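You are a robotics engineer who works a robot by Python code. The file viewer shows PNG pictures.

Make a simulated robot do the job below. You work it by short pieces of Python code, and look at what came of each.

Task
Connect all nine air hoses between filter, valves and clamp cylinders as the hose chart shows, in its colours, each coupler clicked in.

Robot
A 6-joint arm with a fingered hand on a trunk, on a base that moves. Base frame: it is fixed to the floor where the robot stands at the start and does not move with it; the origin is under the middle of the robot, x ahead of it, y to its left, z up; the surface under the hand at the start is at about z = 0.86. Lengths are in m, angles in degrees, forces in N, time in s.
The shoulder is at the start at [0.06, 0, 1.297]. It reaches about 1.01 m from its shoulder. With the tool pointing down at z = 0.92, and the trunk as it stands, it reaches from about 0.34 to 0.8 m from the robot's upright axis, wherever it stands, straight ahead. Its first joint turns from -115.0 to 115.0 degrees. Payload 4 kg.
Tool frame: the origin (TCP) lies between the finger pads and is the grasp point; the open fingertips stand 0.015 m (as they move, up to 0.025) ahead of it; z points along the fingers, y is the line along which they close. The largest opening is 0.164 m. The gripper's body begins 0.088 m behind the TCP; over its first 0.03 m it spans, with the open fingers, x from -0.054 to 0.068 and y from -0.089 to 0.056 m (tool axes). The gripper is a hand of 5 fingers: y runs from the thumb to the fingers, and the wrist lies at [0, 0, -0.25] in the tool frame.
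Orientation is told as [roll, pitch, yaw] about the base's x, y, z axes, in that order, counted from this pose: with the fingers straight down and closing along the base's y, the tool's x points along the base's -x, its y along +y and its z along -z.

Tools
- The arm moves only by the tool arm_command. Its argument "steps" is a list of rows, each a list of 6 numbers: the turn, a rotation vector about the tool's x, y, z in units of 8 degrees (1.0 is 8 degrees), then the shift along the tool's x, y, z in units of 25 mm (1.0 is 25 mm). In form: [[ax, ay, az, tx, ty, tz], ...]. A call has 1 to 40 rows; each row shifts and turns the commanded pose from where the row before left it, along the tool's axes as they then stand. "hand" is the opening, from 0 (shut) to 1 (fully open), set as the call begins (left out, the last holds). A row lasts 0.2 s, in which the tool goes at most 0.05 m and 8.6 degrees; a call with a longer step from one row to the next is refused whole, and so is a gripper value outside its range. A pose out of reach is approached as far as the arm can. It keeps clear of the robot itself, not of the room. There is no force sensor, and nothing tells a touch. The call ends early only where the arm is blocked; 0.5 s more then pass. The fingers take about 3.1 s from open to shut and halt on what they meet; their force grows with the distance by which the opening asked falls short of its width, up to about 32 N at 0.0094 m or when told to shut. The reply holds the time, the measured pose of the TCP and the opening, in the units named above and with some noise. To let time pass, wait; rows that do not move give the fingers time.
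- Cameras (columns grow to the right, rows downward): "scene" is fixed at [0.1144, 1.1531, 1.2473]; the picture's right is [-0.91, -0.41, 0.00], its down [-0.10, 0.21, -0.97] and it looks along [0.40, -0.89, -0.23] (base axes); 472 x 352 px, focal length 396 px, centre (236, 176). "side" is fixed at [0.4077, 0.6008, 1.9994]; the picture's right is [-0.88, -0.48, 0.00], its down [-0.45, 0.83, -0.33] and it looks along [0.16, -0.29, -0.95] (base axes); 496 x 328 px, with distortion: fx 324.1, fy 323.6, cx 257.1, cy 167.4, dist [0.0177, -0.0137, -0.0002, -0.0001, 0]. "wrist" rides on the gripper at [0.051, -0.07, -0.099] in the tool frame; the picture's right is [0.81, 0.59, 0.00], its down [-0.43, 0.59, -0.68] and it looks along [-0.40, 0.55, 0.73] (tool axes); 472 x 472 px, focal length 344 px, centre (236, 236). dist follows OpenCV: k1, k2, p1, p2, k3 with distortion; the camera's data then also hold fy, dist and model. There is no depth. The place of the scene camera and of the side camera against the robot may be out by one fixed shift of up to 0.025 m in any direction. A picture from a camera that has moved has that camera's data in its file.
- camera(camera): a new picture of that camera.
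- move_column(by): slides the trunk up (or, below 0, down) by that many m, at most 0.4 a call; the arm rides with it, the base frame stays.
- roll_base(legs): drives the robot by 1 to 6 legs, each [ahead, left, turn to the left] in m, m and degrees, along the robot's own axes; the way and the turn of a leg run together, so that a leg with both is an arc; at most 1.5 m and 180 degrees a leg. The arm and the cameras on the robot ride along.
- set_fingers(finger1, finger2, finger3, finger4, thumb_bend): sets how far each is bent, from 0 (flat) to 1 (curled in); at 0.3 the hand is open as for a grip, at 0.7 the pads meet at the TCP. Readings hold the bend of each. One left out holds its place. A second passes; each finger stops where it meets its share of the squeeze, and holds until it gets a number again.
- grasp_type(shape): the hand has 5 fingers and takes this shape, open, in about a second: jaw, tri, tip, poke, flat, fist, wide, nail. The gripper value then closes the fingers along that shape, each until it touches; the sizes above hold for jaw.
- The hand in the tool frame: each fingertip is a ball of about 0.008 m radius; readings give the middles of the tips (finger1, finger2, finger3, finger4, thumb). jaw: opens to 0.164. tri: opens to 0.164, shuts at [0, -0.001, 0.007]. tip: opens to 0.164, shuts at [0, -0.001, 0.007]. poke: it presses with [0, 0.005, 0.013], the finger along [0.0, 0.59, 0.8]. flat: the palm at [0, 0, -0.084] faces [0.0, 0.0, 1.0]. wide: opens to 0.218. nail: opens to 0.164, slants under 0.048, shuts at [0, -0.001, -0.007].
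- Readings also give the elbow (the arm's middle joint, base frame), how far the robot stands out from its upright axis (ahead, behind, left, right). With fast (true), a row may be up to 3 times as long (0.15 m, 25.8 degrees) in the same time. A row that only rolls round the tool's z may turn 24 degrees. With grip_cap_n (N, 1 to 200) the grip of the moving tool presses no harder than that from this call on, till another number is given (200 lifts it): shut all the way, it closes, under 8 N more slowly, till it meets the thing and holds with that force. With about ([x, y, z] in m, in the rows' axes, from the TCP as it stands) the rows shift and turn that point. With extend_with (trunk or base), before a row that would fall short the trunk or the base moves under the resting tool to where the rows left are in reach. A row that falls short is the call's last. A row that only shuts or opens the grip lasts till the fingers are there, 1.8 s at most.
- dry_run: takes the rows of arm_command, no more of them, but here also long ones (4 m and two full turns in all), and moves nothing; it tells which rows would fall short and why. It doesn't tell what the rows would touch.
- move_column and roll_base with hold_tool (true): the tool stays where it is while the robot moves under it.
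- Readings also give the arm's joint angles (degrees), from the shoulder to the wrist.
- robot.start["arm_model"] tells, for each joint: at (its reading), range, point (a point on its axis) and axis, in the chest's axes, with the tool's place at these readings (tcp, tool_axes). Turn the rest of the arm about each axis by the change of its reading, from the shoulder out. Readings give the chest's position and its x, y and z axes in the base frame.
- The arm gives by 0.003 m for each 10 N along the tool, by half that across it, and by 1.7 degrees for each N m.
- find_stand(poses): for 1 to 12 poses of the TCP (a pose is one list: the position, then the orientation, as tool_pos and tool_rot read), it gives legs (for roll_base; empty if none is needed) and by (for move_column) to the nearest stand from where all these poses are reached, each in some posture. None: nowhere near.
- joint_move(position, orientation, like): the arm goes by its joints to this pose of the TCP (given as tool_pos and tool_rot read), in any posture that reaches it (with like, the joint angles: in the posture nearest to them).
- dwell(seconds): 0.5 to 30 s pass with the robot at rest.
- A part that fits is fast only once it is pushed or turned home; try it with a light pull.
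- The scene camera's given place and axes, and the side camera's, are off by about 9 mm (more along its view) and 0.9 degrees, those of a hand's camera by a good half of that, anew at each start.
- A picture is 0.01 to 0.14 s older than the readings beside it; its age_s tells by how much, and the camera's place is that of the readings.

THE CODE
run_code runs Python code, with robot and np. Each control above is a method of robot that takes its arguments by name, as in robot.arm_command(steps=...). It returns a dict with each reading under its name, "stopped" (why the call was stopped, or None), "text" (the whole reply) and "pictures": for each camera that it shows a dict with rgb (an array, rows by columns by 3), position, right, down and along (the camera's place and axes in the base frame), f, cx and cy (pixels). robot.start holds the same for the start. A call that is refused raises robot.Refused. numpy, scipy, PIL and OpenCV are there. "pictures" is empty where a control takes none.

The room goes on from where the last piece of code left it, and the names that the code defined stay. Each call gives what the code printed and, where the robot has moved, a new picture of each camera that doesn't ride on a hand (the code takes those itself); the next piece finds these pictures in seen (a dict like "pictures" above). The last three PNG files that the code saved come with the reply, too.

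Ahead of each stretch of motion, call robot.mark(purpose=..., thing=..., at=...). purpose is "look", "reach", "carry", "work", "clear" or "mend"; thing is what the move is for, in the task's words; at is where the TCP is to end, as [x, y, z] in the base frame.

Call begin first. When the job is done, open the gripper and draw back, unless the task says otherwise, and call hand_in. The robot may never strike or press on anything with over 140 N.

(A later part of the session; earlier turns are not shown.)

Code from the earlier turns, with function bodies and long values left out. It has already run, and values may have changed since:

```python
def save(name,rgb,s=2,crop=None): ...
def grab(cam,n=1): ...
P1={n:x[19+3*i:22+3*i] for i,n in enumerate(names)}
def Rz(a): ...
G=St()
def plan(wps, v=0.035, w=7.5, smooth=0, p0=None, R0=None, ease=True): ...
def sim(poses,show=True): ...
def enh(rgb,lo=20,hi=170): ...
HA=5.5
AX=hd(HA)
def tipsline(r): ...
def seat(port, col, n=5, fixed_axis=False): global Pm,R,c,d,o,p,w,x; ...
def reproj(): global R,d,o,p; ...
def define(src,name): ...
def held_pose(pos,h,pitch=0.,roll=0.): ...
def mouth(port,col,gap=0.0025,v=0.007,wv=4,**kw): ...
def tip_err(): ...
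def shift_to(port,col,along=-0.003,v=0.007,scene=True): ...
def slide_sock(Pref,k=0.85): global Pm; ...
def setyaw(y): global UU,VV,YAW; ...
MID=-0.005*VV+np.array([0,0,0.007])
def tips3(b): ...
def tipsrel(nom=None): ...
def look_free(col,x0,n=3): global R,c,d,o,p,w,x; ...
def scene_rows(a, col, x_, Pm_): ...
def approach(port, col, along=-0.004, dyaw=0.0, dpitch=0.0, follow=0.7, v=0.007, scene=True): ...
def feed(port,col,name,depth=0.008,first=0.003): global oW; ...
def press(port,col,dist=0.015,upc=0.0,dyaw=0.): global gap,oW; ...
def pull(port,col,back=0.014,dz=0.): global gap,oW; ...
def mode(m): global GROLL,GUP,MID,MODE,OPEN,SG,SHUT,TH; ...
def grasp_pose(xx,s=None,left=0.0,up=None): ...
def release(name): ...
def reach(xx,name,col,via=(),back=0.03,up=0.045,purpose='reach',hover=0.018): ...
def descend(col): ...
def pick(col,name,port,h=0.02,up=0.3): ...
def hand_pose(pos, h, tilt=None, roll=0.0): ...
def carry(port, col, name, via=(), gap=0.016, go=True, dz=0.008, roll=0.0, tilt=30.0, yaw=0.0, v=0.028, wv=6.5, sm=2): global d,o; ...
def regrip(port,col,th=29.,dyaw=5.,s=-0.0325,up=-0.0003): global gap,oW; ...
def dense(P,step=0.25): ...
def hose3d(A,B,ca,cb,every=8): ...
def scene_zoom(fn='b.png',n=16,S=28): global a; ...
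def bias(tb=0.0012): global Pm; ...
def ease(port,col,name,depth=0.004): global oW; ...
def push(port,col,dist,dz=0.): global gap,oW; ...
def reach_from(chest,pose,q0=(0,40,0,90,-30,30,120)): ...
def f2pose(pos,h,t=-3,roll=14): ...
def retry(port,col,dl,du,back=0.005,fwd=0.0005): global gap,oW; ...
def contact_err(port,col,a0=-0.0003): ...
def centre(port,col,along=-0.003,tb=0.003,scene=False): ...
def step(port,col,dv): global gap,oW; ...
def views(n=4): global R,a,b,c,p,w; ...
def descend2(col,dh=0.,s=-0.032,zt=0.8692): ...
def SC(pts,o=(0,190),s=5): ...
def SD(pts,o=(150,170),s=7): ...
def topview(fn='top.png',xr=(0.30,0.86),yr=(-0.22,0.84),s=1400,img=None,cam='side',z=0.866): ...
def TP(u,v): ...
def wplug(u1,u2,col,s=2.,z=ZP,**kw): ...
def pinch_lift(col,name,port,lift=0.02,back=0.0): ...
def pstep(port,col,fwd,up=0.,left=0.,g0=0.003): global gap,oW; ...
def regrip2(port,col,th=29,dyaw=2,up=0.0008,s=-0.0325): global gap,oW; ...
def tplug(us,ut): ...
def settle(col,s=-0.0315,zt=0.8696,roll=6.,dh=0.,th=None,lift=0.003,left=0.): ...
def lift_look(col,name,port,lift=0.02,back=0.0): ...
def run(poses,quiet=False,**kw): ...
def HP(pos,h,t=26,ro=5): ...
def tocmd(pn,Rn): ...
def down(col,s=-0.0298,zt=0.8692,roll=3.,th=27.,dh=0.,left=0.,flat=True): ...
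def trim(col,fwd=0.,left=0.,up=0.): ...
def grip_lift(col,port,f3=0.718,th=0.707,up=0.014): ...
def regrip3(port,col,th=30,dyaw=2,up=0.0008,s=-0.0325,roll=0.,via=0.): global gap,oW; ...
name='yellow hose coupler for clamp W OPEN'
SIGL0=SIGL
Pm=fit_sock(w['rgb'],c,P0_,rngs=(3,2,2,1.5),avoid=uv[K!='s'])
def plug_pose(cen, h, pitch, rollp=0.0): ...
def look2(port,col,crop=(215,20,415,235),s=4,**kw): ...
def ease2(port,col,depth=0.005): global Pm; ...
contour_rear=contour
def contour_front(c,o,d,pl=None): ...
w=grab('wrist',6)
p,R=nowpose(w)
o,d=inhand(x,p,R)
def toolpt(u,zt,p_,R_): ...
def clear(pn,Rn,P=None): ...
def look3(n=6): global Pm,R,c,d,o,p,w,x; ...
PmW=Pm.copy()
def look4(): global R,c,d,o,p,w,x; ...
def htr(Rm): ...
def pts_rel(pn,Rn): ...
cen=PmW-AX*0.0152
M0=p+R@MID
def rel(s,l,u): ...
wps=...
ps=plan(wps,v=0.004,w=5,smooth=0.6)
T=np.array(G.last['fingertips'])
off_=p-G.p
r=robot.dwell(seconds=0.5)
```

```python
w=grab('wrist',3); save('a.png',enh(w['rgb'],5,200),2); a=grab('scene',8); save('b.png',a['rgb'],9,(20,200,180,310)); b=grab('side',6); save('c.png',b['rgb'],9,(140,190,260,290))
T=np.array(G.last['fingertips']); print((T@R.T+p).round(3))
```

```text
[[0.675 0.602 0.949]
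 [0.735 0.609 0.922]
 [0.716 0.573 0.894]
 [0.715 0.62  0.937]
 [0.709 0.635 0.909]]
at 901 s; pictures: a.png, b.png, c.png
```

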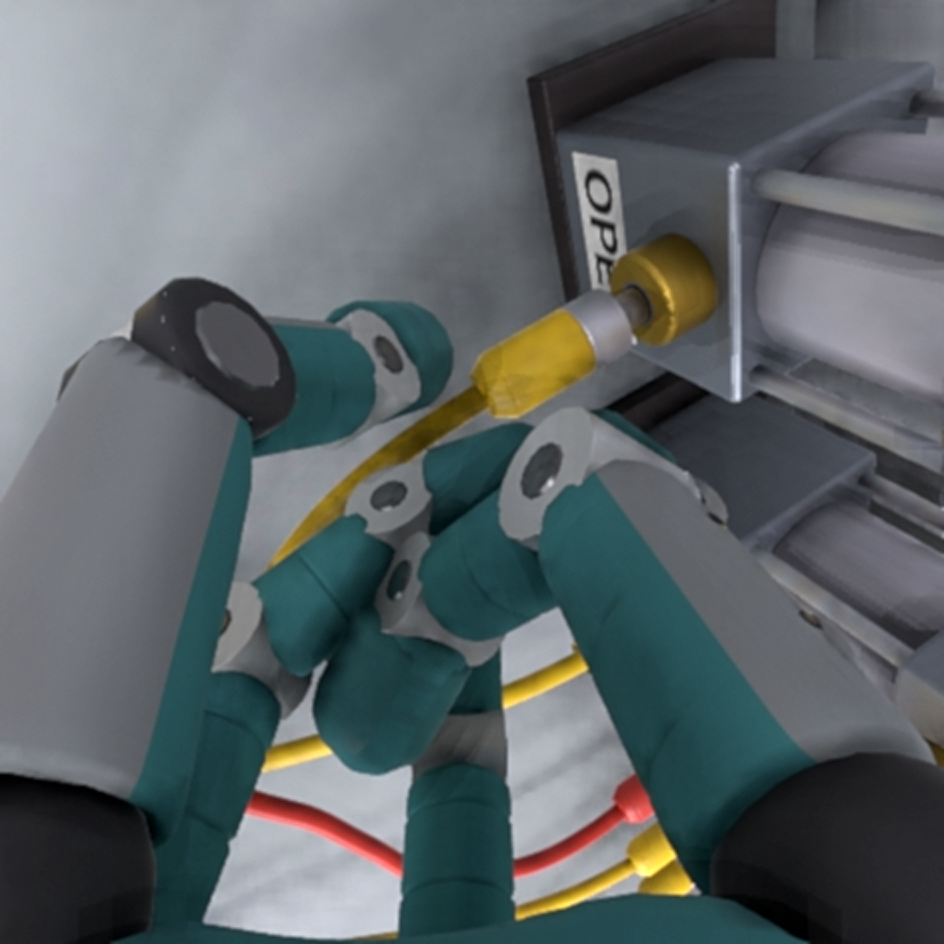

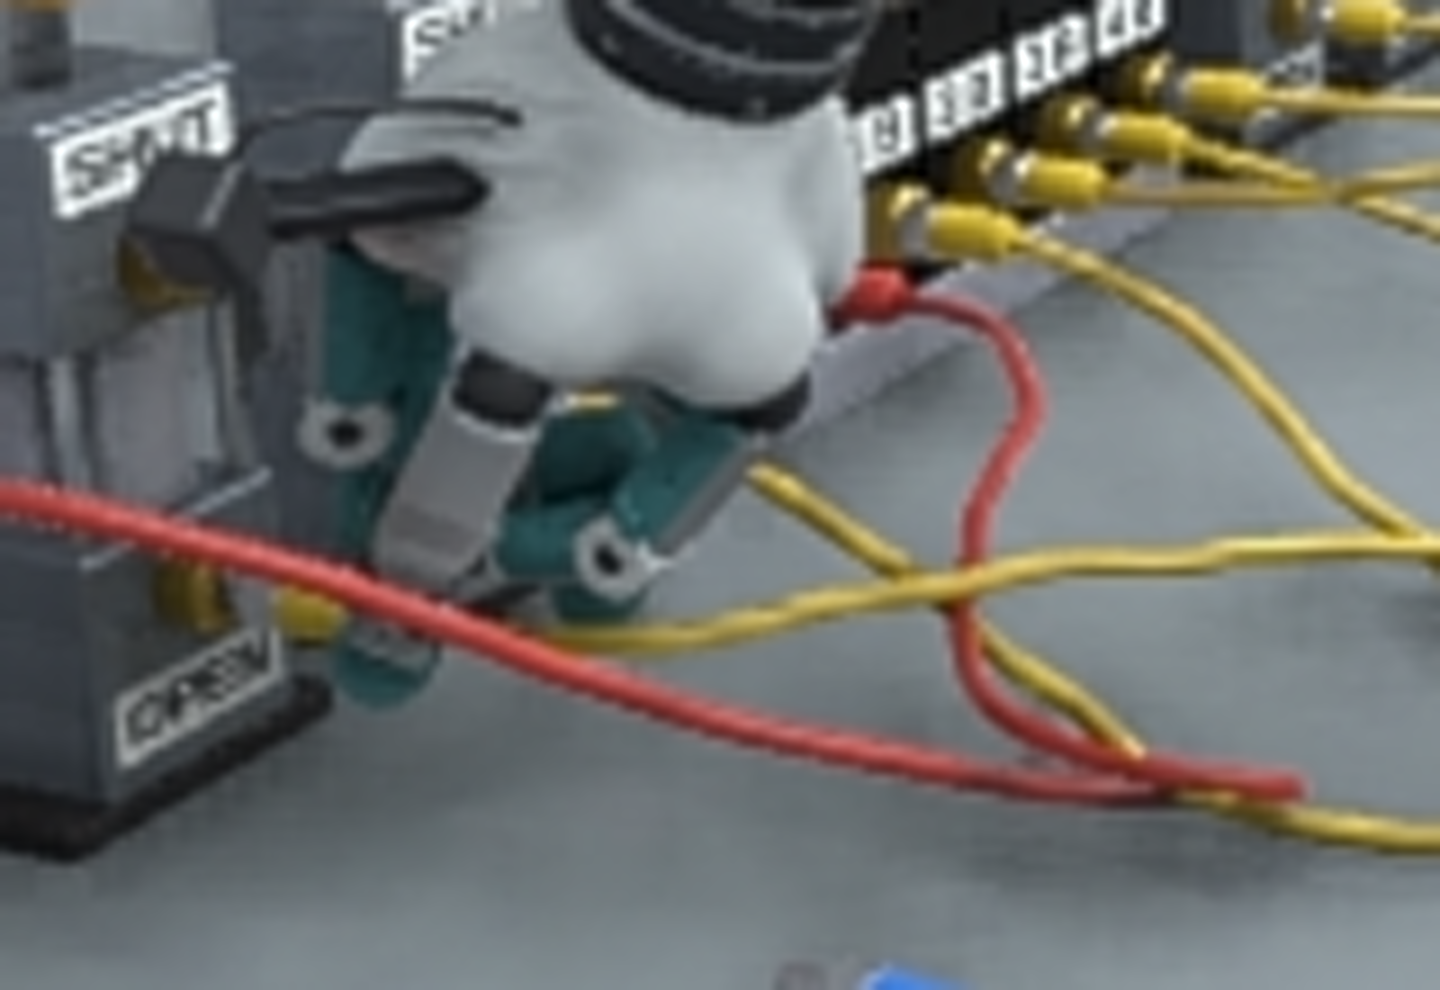

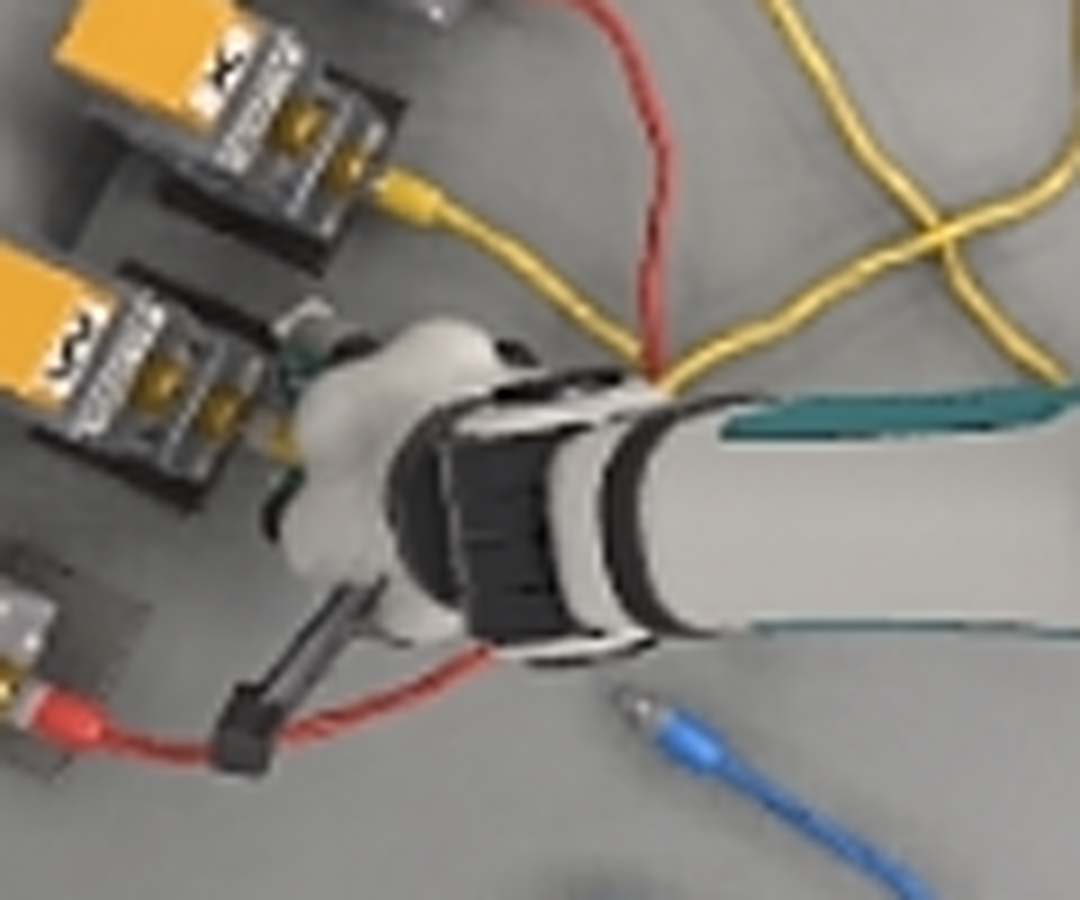

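```python
r=robot.set_fingers(finger3=0.668); G.last=r; tipsline(r)
```

```text
t 901.6 bend [1.0, 0.61, 0.49, 0.84, 0.66] f2 [14.9 20.8  6.3] f3 [-25.   34.6  17.9] th [  0.7 -15.8   7.2] f3-th 57.6
at 902 s; pictures: scene, side
```

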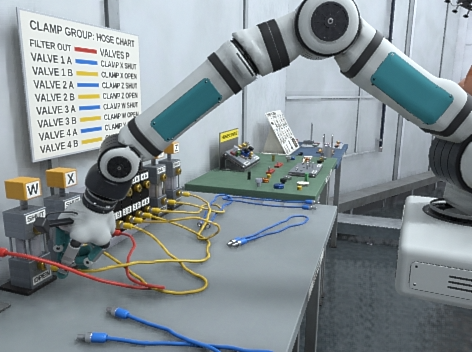

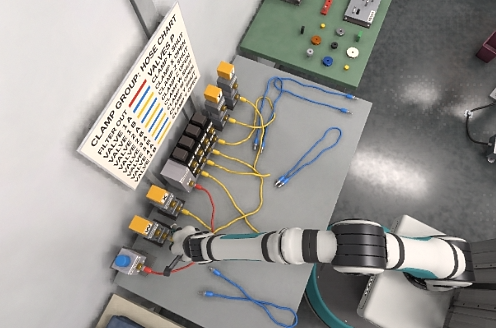

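```python
r=robot.dwell(seconds=1.0); G.last=r; tipsline(r); print(r['text'])
reproj(); gap,im=seat('WO','y'); save('b.png',enh(w['rgb'],5,200),2)
```

```text
t 902.6 bend [1.0, 0.61, 0.49, 0.84, 0.66] f2 [14.9 20.8  6.3] f3 [-25.   34.6  17.9] th [  0.7 -15.8   7.2] f3-th 57.6
clock: 902.6
tool_pos: [0.712, 0.62, 0.9172]
tool_rot: [10.0, 28.8, -149.3]
gripper_width: 0.0462
shape: fingers
bend: [1.0, 0.61, 0.49, 0.84, 0.66]
fingertips: [[-0.0206, 0.0052, -0.0474], [0.0149, 0.0208, 0.0063], [-0.025, 0.0346, 0.0179], [0.0118, 0.0042, -0.0153], [0.0007, -0.0158, 0.0072]]
joint angles: [-25.6, 46.1, 0.0, 82.1, -19.2, 23.6, 103.3]
elbow: [0.277, 0.4464, 1.3536]
trunk travel left (down, up): [-0.665, 0.325]
robot x, y, heading: [-0.0344, 0.3295, 0.2]
stands out: [0.79, 0.317, 0.398, 0.308]
chest position: [-0.0335, 0.3279, 1.1363]
chest axes: [[1.0, 0.0013, -0.0019], [-0.0013, 1.0, -0.0019], [0.0019, 0.0019, 1.0]]
SEAT WO collar gap 7.9 mm yaw 4.8 pitch 1.5 sock in tool [37.3 13.7 31.9] plug in tool [23.4  8.9 23.5] n 64
f2 s -12.1 left -13.9 up 12.9 (19.0); f3 s -36.1 left -39.3 up -13.4 (41.6); th s -33.4 left 16.5 up 0.2 (16.5);
at 903 s; pictures: scene, side, a.png, b.png
```

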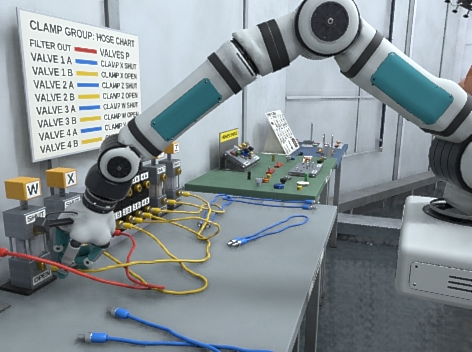

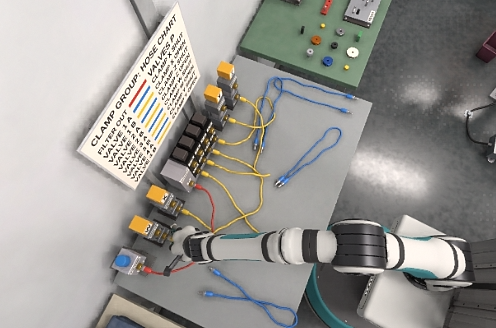

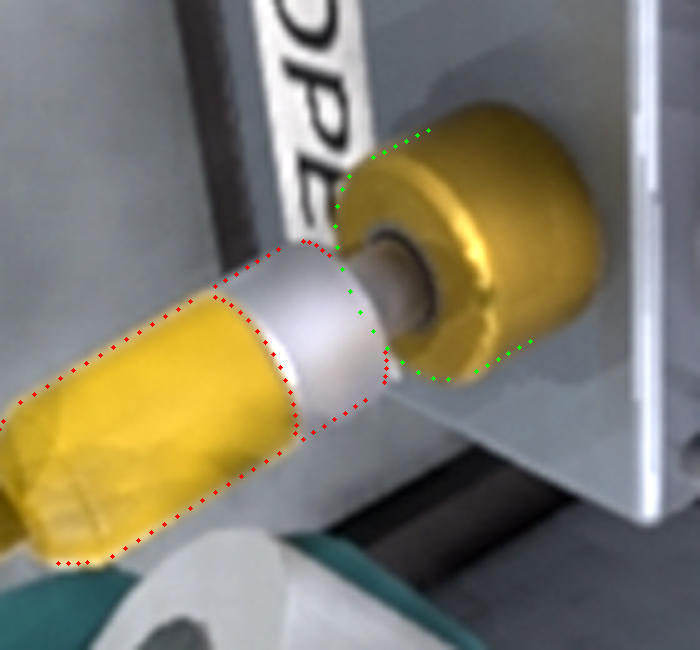

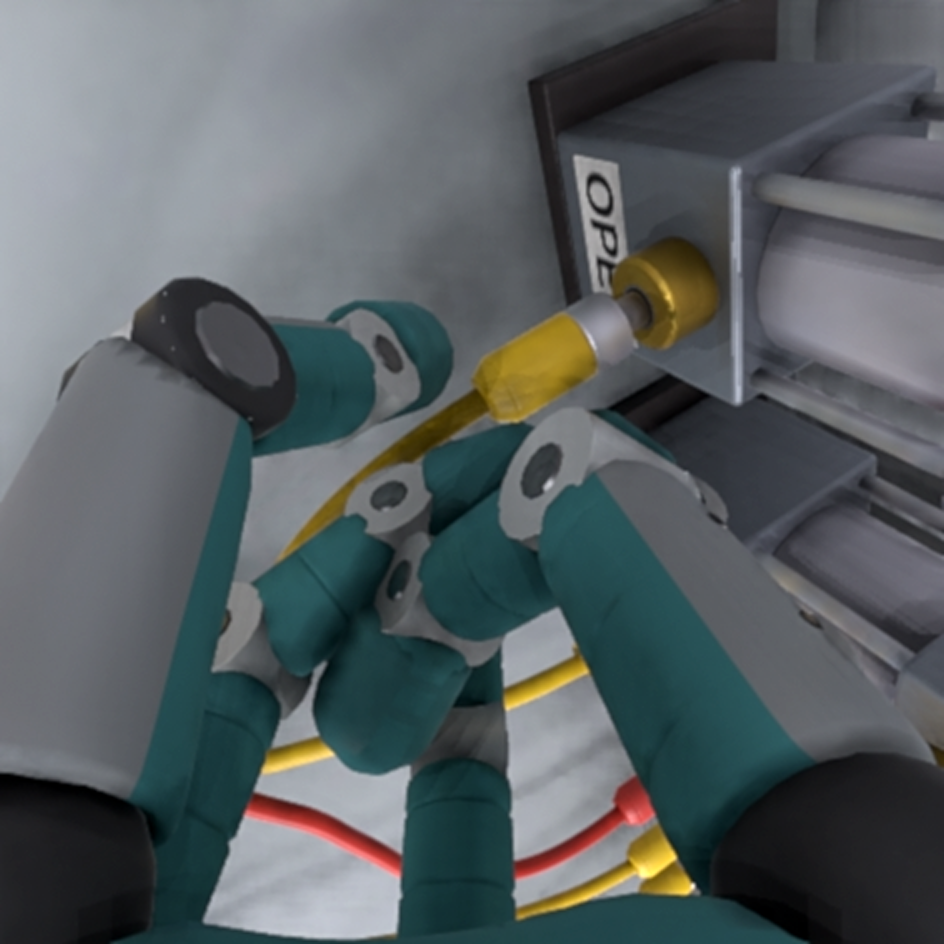

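```python
robot.mark(purpose='mend',thing=name,at=[float(v) for v in G.p])
r=robot.set_fingers(finger3=0.58); G.last=r; tipsline(r)
```

```text
t 903.9 bend [1.0, 0.61, 0.41, 0.84, 0.66] f2 [14.9 20.8  6.3] f3 [-36.4  50.2  16.3] th [ -0.1 -16.9   7. ] f3-th 76.9
at 904 s; pictures: scene, side
```

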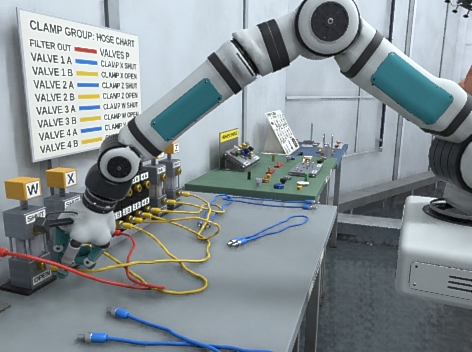

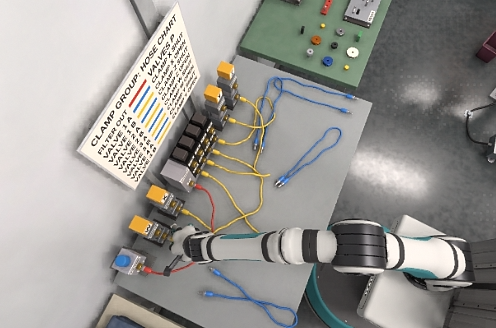

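```python
oW=(p+R@o,R@d)
r=run(plan([(G.p+np.cross([0,0,1.],AX)*0.006-AX*0.002+[0,0,0.022],G.R)],v=0.008,smooth=0.4)); tipsline(r)
r=robot.set_fingers(finger3=0.46); G.last=r; tipsline(r)
```

```text
t 905.3 stopped None pos [0.7101, 0.6255, 0.9386] err mm [ 3.8  0.3 -0.4] deg [ 0.6 -0.2 -0.3] q [-26.1, 44.1, 0.0, 81.9, -18.3, 25.8, 102.6]
t 905.3 bend [1.0, 0.61, 0.37, 0.84, 0.66] f2 [14.9 20.8  6.3] f3 [-40.2  55.9  14.4] th [ -0.1 -16.9   7. ] f3-th 83.4
t 906.6 bend [1.0, 0.61, 0.31, 0.84, 0.66] f2 [14.9 20.8  6.3] f3 [-51.3  70.2   7.7] th [ -0.1 -16.9   7. ] f3-th 101.0
at 907 s; pictures: scene, side
```

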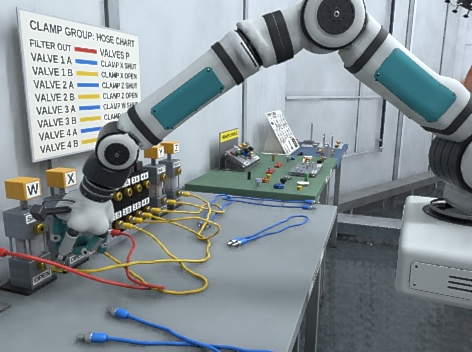

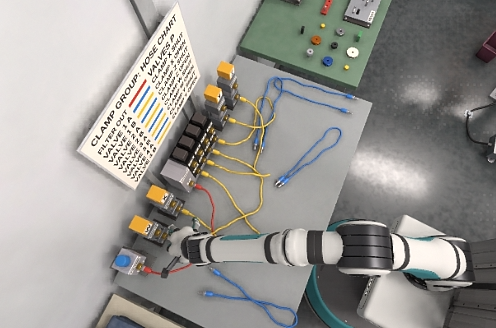

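```python
r=robot.set_fingers(finger3=0.668,thumb_bend=0.670); G.last=r; tipsline(r)
r=robot.dwell(seconds=1.0); G.last=r; tipsline(r)
```

```text
t 907.9 bend [1.0, 0.61, 0.59, 0.84, 0.67] f2 [14.9 20.8  6.3] f3 [-16.5  22.6   9.9] th [ -0.2 -14.4   7.1] f3-th 40.5
t 908.9 bend [1.0, 0.61, 0.66, 0.84, 0.67] f2 [14.9 20.8  6.3] f3 [-10.3  14.4   6.7] th [ -0.2 -14.4   7.1] f3-th 30.5
at 909 s; pictures: scene, side
```

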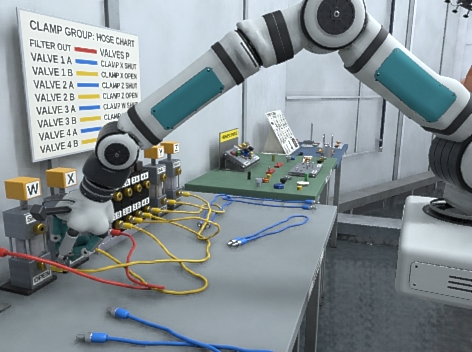

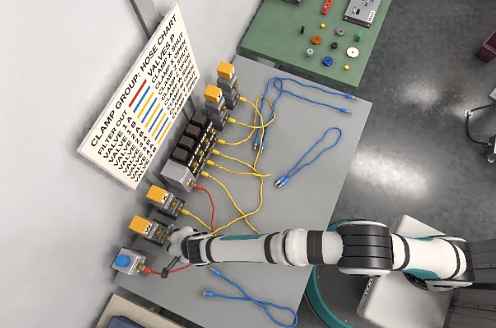

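```python
robot.mark(purpose='work',thing=name,at=[float(v) for v in Pm-AX*0.04])
reproj(); gap,im=seat('WO','y')
regrip3('WO','y',dyaw=5,via=0.014,up=0.0007)
```

```text
SEAT WO collar gap 8.4 mm yaw 3.9 pitch 0.7 sock in tool [25.5 16.2 52.8] plug in tool [11.6 11.1 43.6] n 60
f2 s -12.9 left -8.4 up 35.5 (36.4); f3 s -35.3 left -10.4 up 22.3 (24.6); th s -34.9 left 20.1 up 22.3 (30.1); 
move [  1.6  -5.3 -22.3]
t 910.1 stopped None pos [0.7109, 0.6194, 0.9172] err mm [ 2.5 -0.7  0.5] deg [ 0.2 -0.3 -0.2] q [-25.7, 46.1, 0.0, 82.0, -19.8, 23.8, 103.2]
t 910.1 bend [1.0, 0.61, 0.66, 0.84, 0.67] f2 [14.9 20.8  6.3] f3 [-10.3  14.4   6.7] th [ -0.2 -14.4   7.1] f3-th 30.5
SEAT WO collar gap 7.6 mm yaw 5.1 pitch 1.1 sock in tool [36.5 14.1 31.9] plug in tool [22.6  9.4 23.9] n 59
f2 s -11.9 left -13.2 up 13.6 (19.0); f3 s -34.3 left -14.9 up 0.6 (15.0); th s -33.5 left 15.6 up 0.6 (15.6);
at 910 s; pictures: scene, side, a.png, b.png
```

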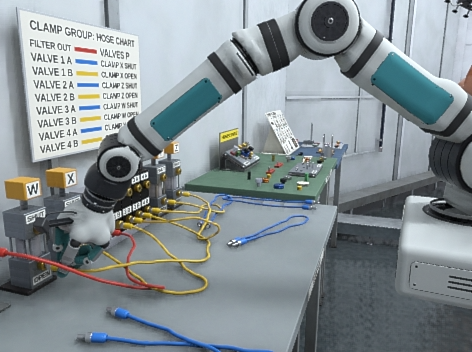

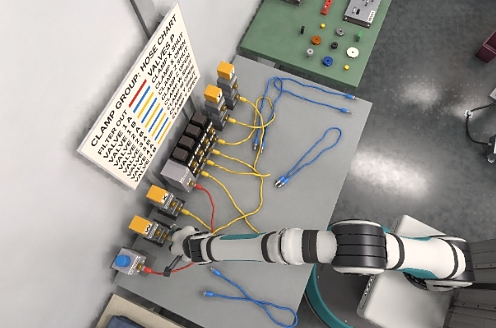

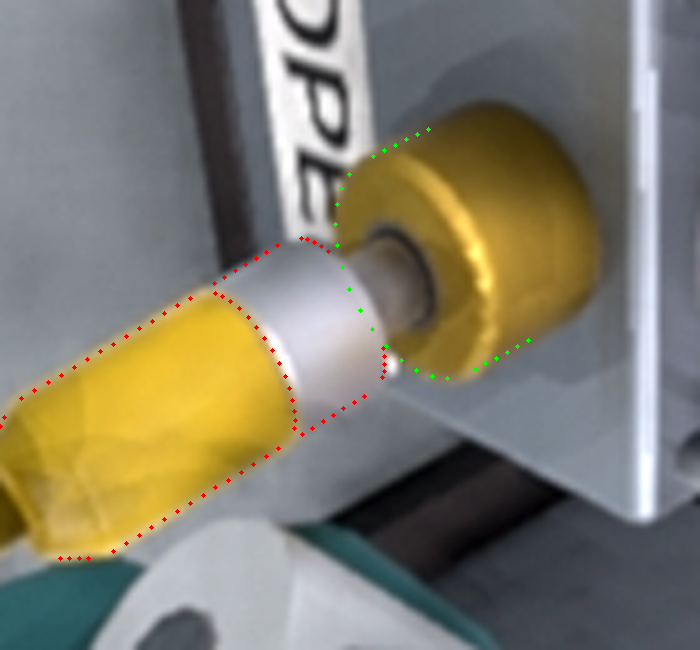

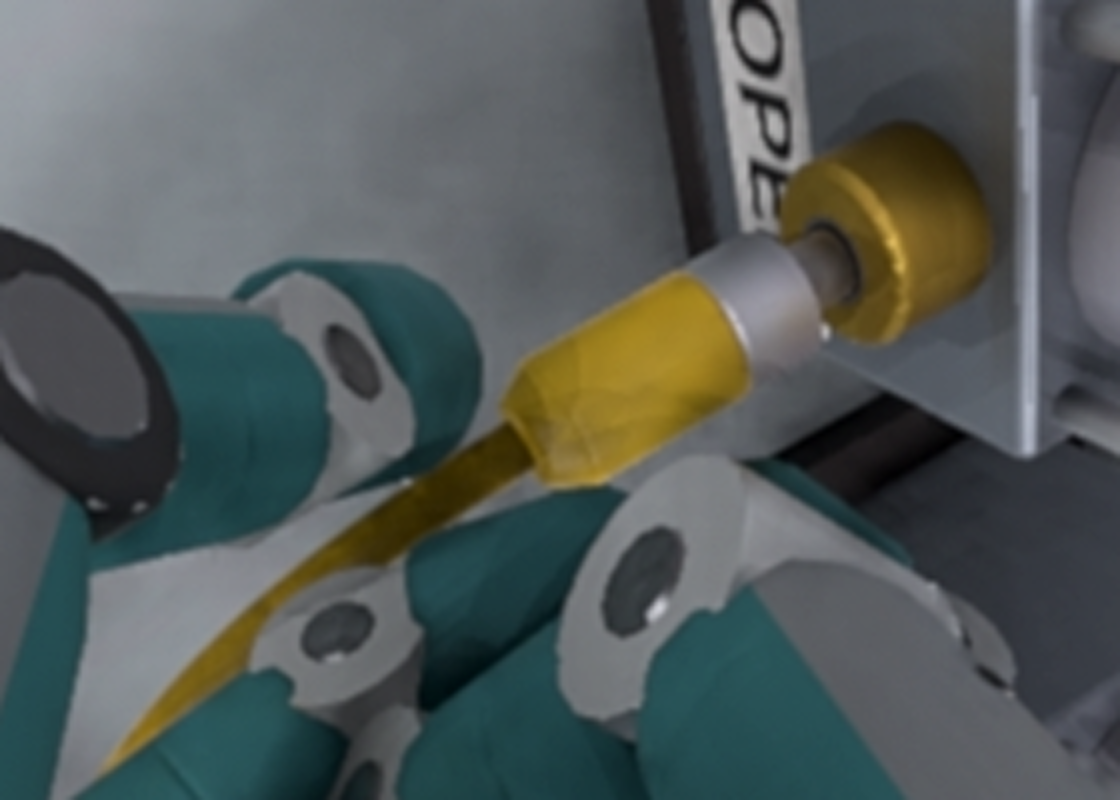

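```python
r=robot.set_fingers(finger3=0.71,thumb_bend=0.70); G.last=r; tipsline(r)
pstep('WO','y',0.0105,up=0.001,left=0.0015,g0=0.005)
```

```text
t 911.2 bend [1.0, 0.61, 0.69, 0.84, 0.7] f2 [14.9 20.8  6.3] f3 [-5.7  6.7  6.7] th [-0.5 -9.7  7.6] f3-th 17.2
t 912.5 stopped None pos [0.7183, 0.6228, 0.9174] err mm [-0.4  0.2 -0.3] deg [ 0.   0.2 -0.1] q [-25.6, 47.5, 0.0, 79.4, -18.2, 25.5, 101.4]
t 912.5 bend [1.0, 0.61, 0.69, 0.84, 0.7] f2 [14.9 20.8  6.3] f3 [-9.5  5.8  6.8] th [ 0.2 -8.5  6.2] f3-th 17.3
SEAT WO collar gap 7.8 mm yaw 2.1 pitch 1.3 sock in tool [31.1 14.1 29. ] plug in tool [17.9  8.1 20.4] n 49
f2 s -5.0 left -13.3 up 12.9 (18.5); f3 s -29.6 left -7.9 up -0.7 (7.9); th s -26.6 left 8.9 up 2.1 (9.1); 
lag 0.4
at 912 s; pictures: scene, side, a.png, b.png
```

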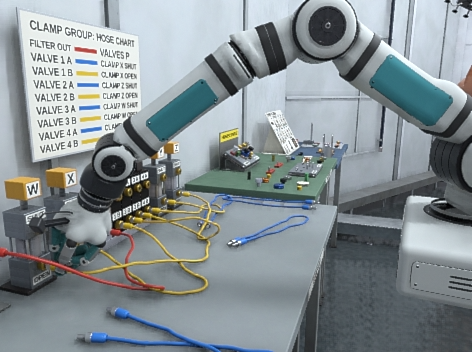

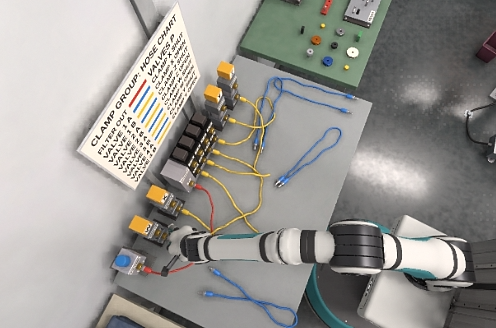

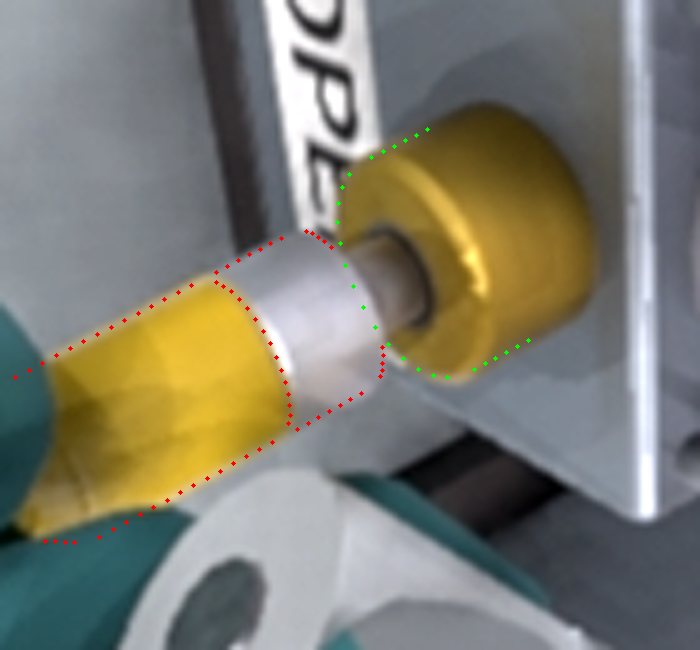

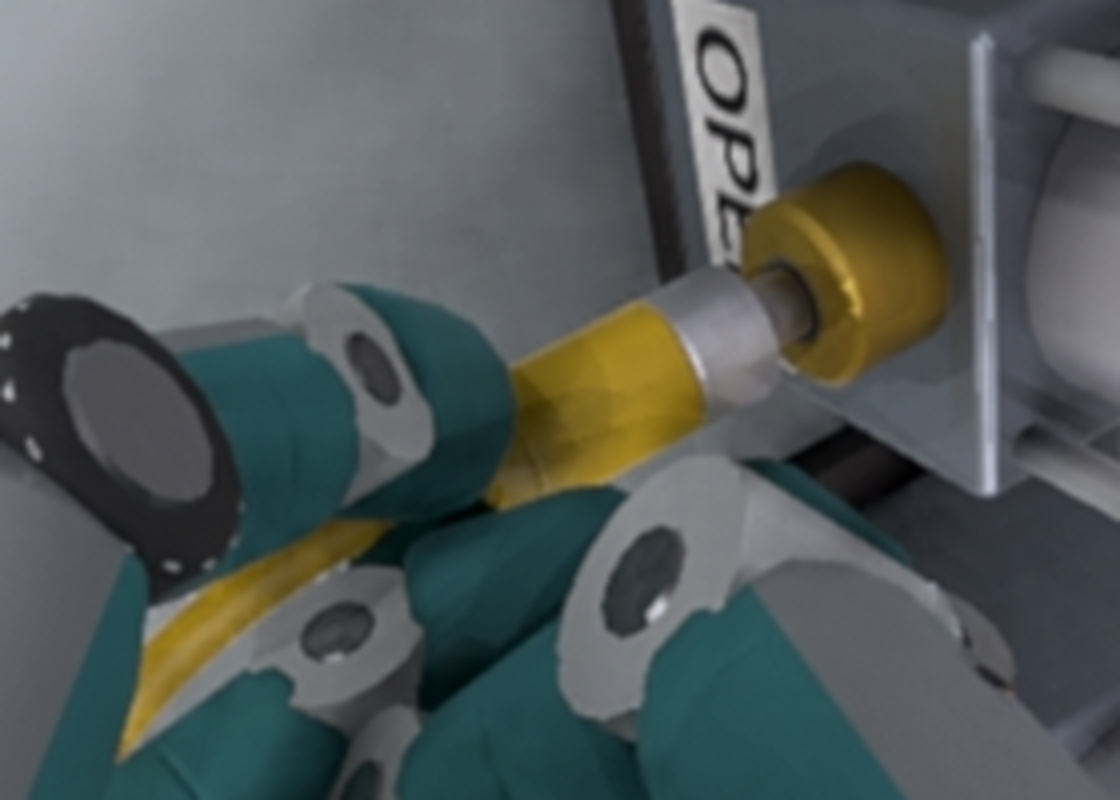

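```python
pstep('WO','y',0.007,up=0.0008,left=0.0012,g0=0.004)
```

```text
t 913.6 stopped None pos [0.7219, 0.6241, 0.9166] err mm [-3.7 -0.3 -1.9] deg [ 0.   0.4 -0. ] q [-25.5, 48.3, 0.0, 77.8, -17.2, 26.5, 100.3]
t 913.6 bend [1.0, 0.61, 0.69, 0.84, 0.7] f2 [14.9 20.8  6.3] f3 [-9.8  5.2  6.9] th [-0.2 -9.   3.9] f3-th 17.4
SEAT WO collar gap 7.3 mm yaw 1.6 pitch 1.6 sock in tool [27.3 13.6 27.7] plug in tool [14.6  7.5 19.3] n 44
f2 s -1.4 left -12.7 up 13.6 (18.6); f3 s -26.5 left -7.1 up -0.2 (7.1); th s -24.8 left 9.5 up 4.7 (10.6); 
lag 3.7
at 914 s; pictures: scene, side, a.png, b.png
```

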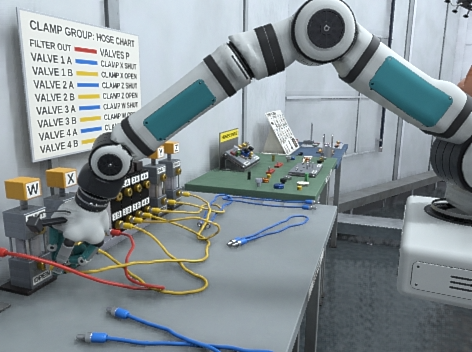

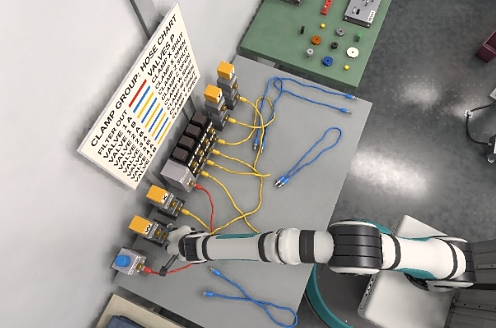

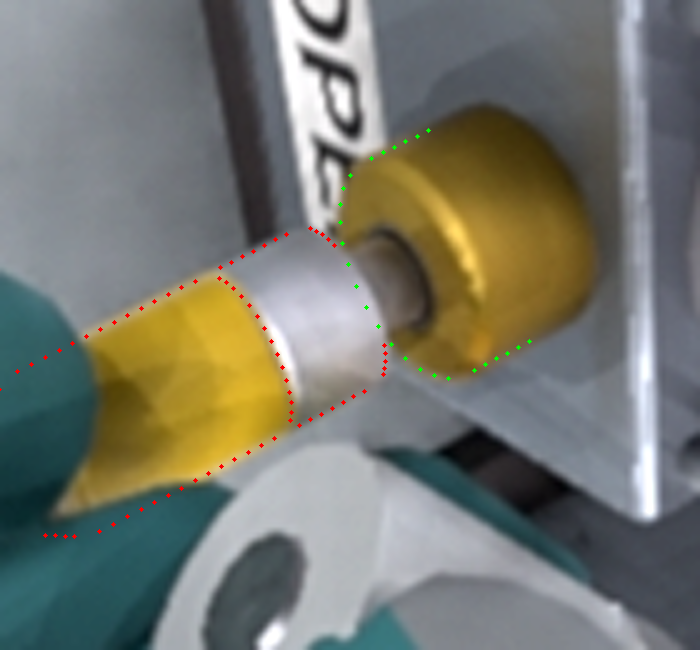

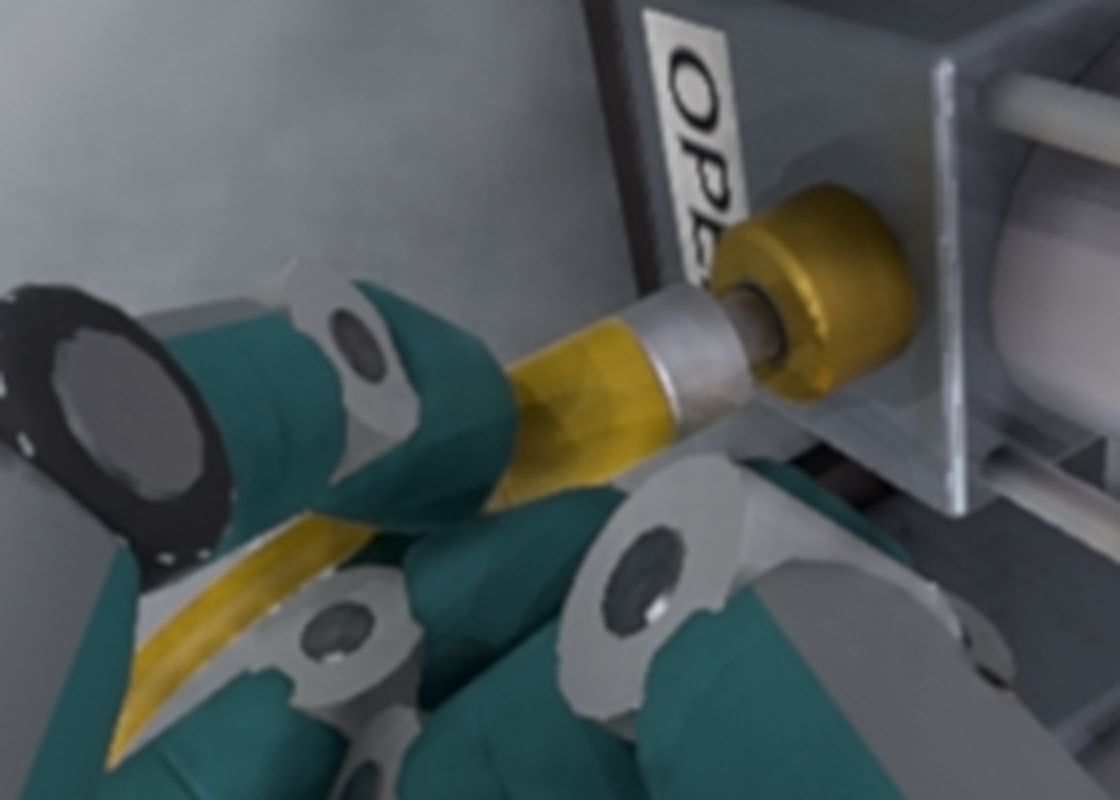

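```python
pstep('WO','y',0.001,up=0.0,left=0.002,g0=0.005)
```

```text
t 914.3 stopped None pos [0.7225, 0.6257, 0.9174] err mm [-3.9 -0.8 -1.1] deg [ 0.   0.4 -0. ] q [-25.6, 48.5, 0.0, 77.3, -17.2, 26.7, 100.5]
t 914.3 bend [1.0, 0.61, 0.69, 0.84, 0.7] f2 [14.9 20.8  6.3] f3 [-9.8  5.2  6.9] th [-0.1 -8.2  3.6] f3-th 16.9
SEAT WO collar gap 6.0 mm yaw 0.4 pitch 1.2 sock in tool [25.9 14.7 27.5] plug in tool [14.4  8.7 19.7] n 42
f2 s -1.7 left -11.5 up 13.7 (17.9); f3 s -26.9 left -6.4 up -0.2 (6.4); th s -25.3 left 9.5 up 5.1 (10.8); 
lag 4.0
at 914 s; pictures: scene, side, a.png, b.png
```

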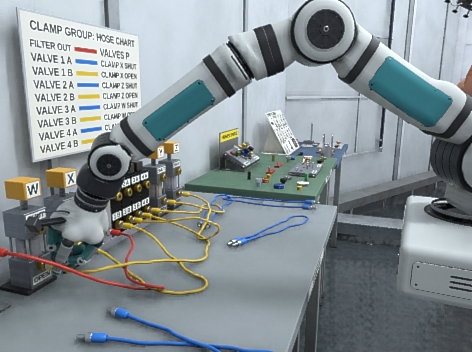

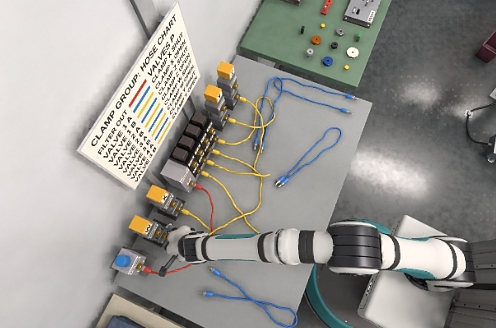

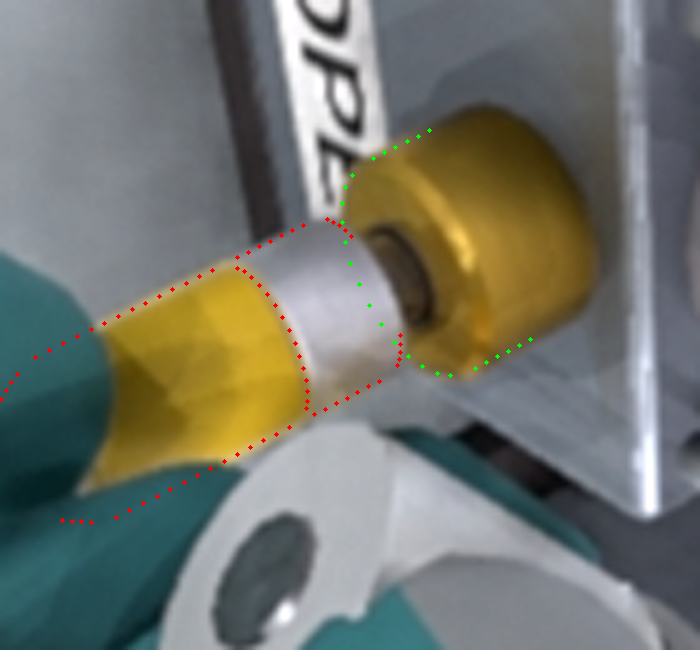

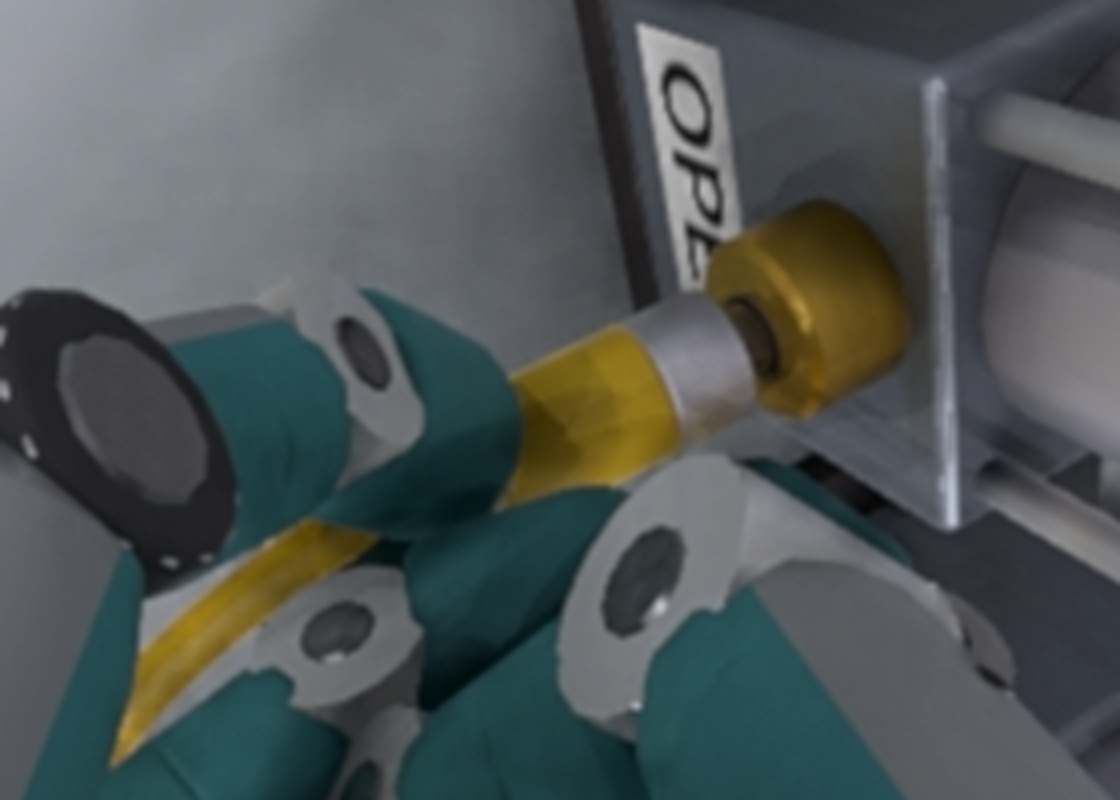

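```python
pstep('WO','y',0.0055,up=0.0002,left=0.0012,g0=0.002)
```

```text
t 915.4 stopped None pos [0.7263, 0.6278, 0.9187] err mm [-5.4 -0.4 -0. ] deg [-0.1  0.5 -0.1] q [-25.6, 49.3, 0.0, 75.8, -16.8, 27.6, 100.0]
t 915.4 bend [1.0, 0.61, 0.68, 0.84, 0.7] f2 [14.9 20.8  6.3] f3 [-9.   5.4  6.9] th [ 0.2 -7.2  3.3] f3-th 16.0
SEAT WO collar gap 1.3 mm yaw -1.2 pitch 0.8 sock in tool [21.3 14.4 25.9] plug in tool [13.9  9.8 20.1] n 39
f2 s -1.7 left -10.4 up 14.2 (17.6); f3 s -26.2 left -5.8 up 0.5 (5.9); th s -25.3 left 9.2 up 6.0 (11.0); 
lag 5.5
at 915 s; pictures: scene, side, a.png, b.png
```

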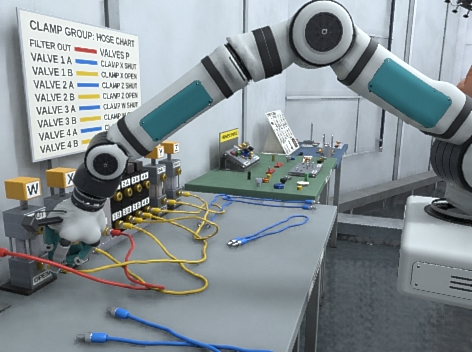

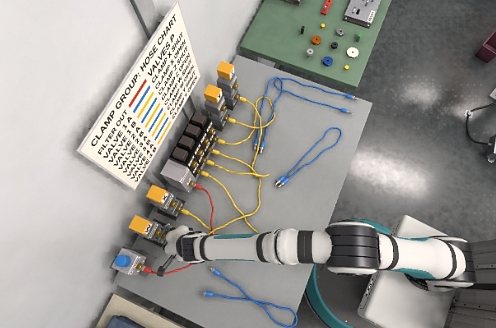

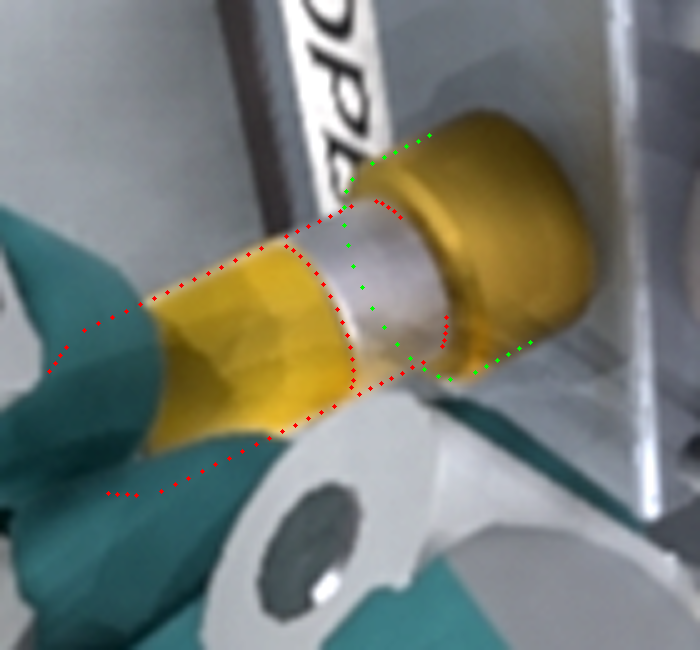

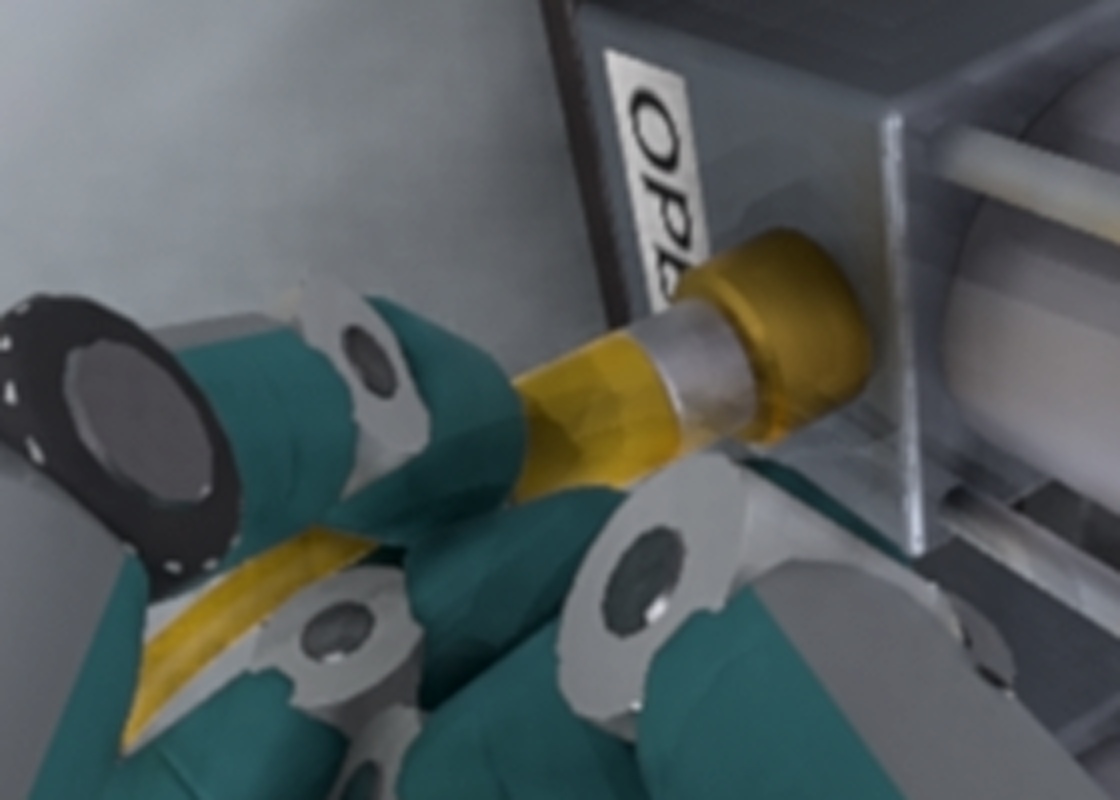

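```python
pstep('WO','y',0.0028,up=0.0,left=-0.0006,g0=0.001)
```

```text
t 916.0 stopped None pos [0.726, 0.6293, 0.9192] err mm [-8.6  1.4  0.5] deg [-0.2  0.7 -0. ] q [-25.6, 49.5, 0.0, 75.5, -16.5, 27.9, 99.6]
t 916.0 bend [1.0, 0.61, 0.67, 0.84, 0.71] f2 [14.9 20.8  6.3] f3 [-9.9  8.6  7.6] th [ 0.2 -4.4  2.6] f3-th 17.2
SEAT WO collar gap -1.0 mm yaw 2.5 pitch 3.5 sock in tool [21.3 16.4 26.4] plug in tool [13.2 14.2 24.7] n 37
f2 s -4.4 left -6.0 up 18.2 (19.2); f3 s -28.6 left -3.2 up 5.2 (6.1); th s -26.5 left 12.4 up 12.1 (17.3); 
lag 8.4
at 916 s; pictures: scene, side, a.png, b.png
```

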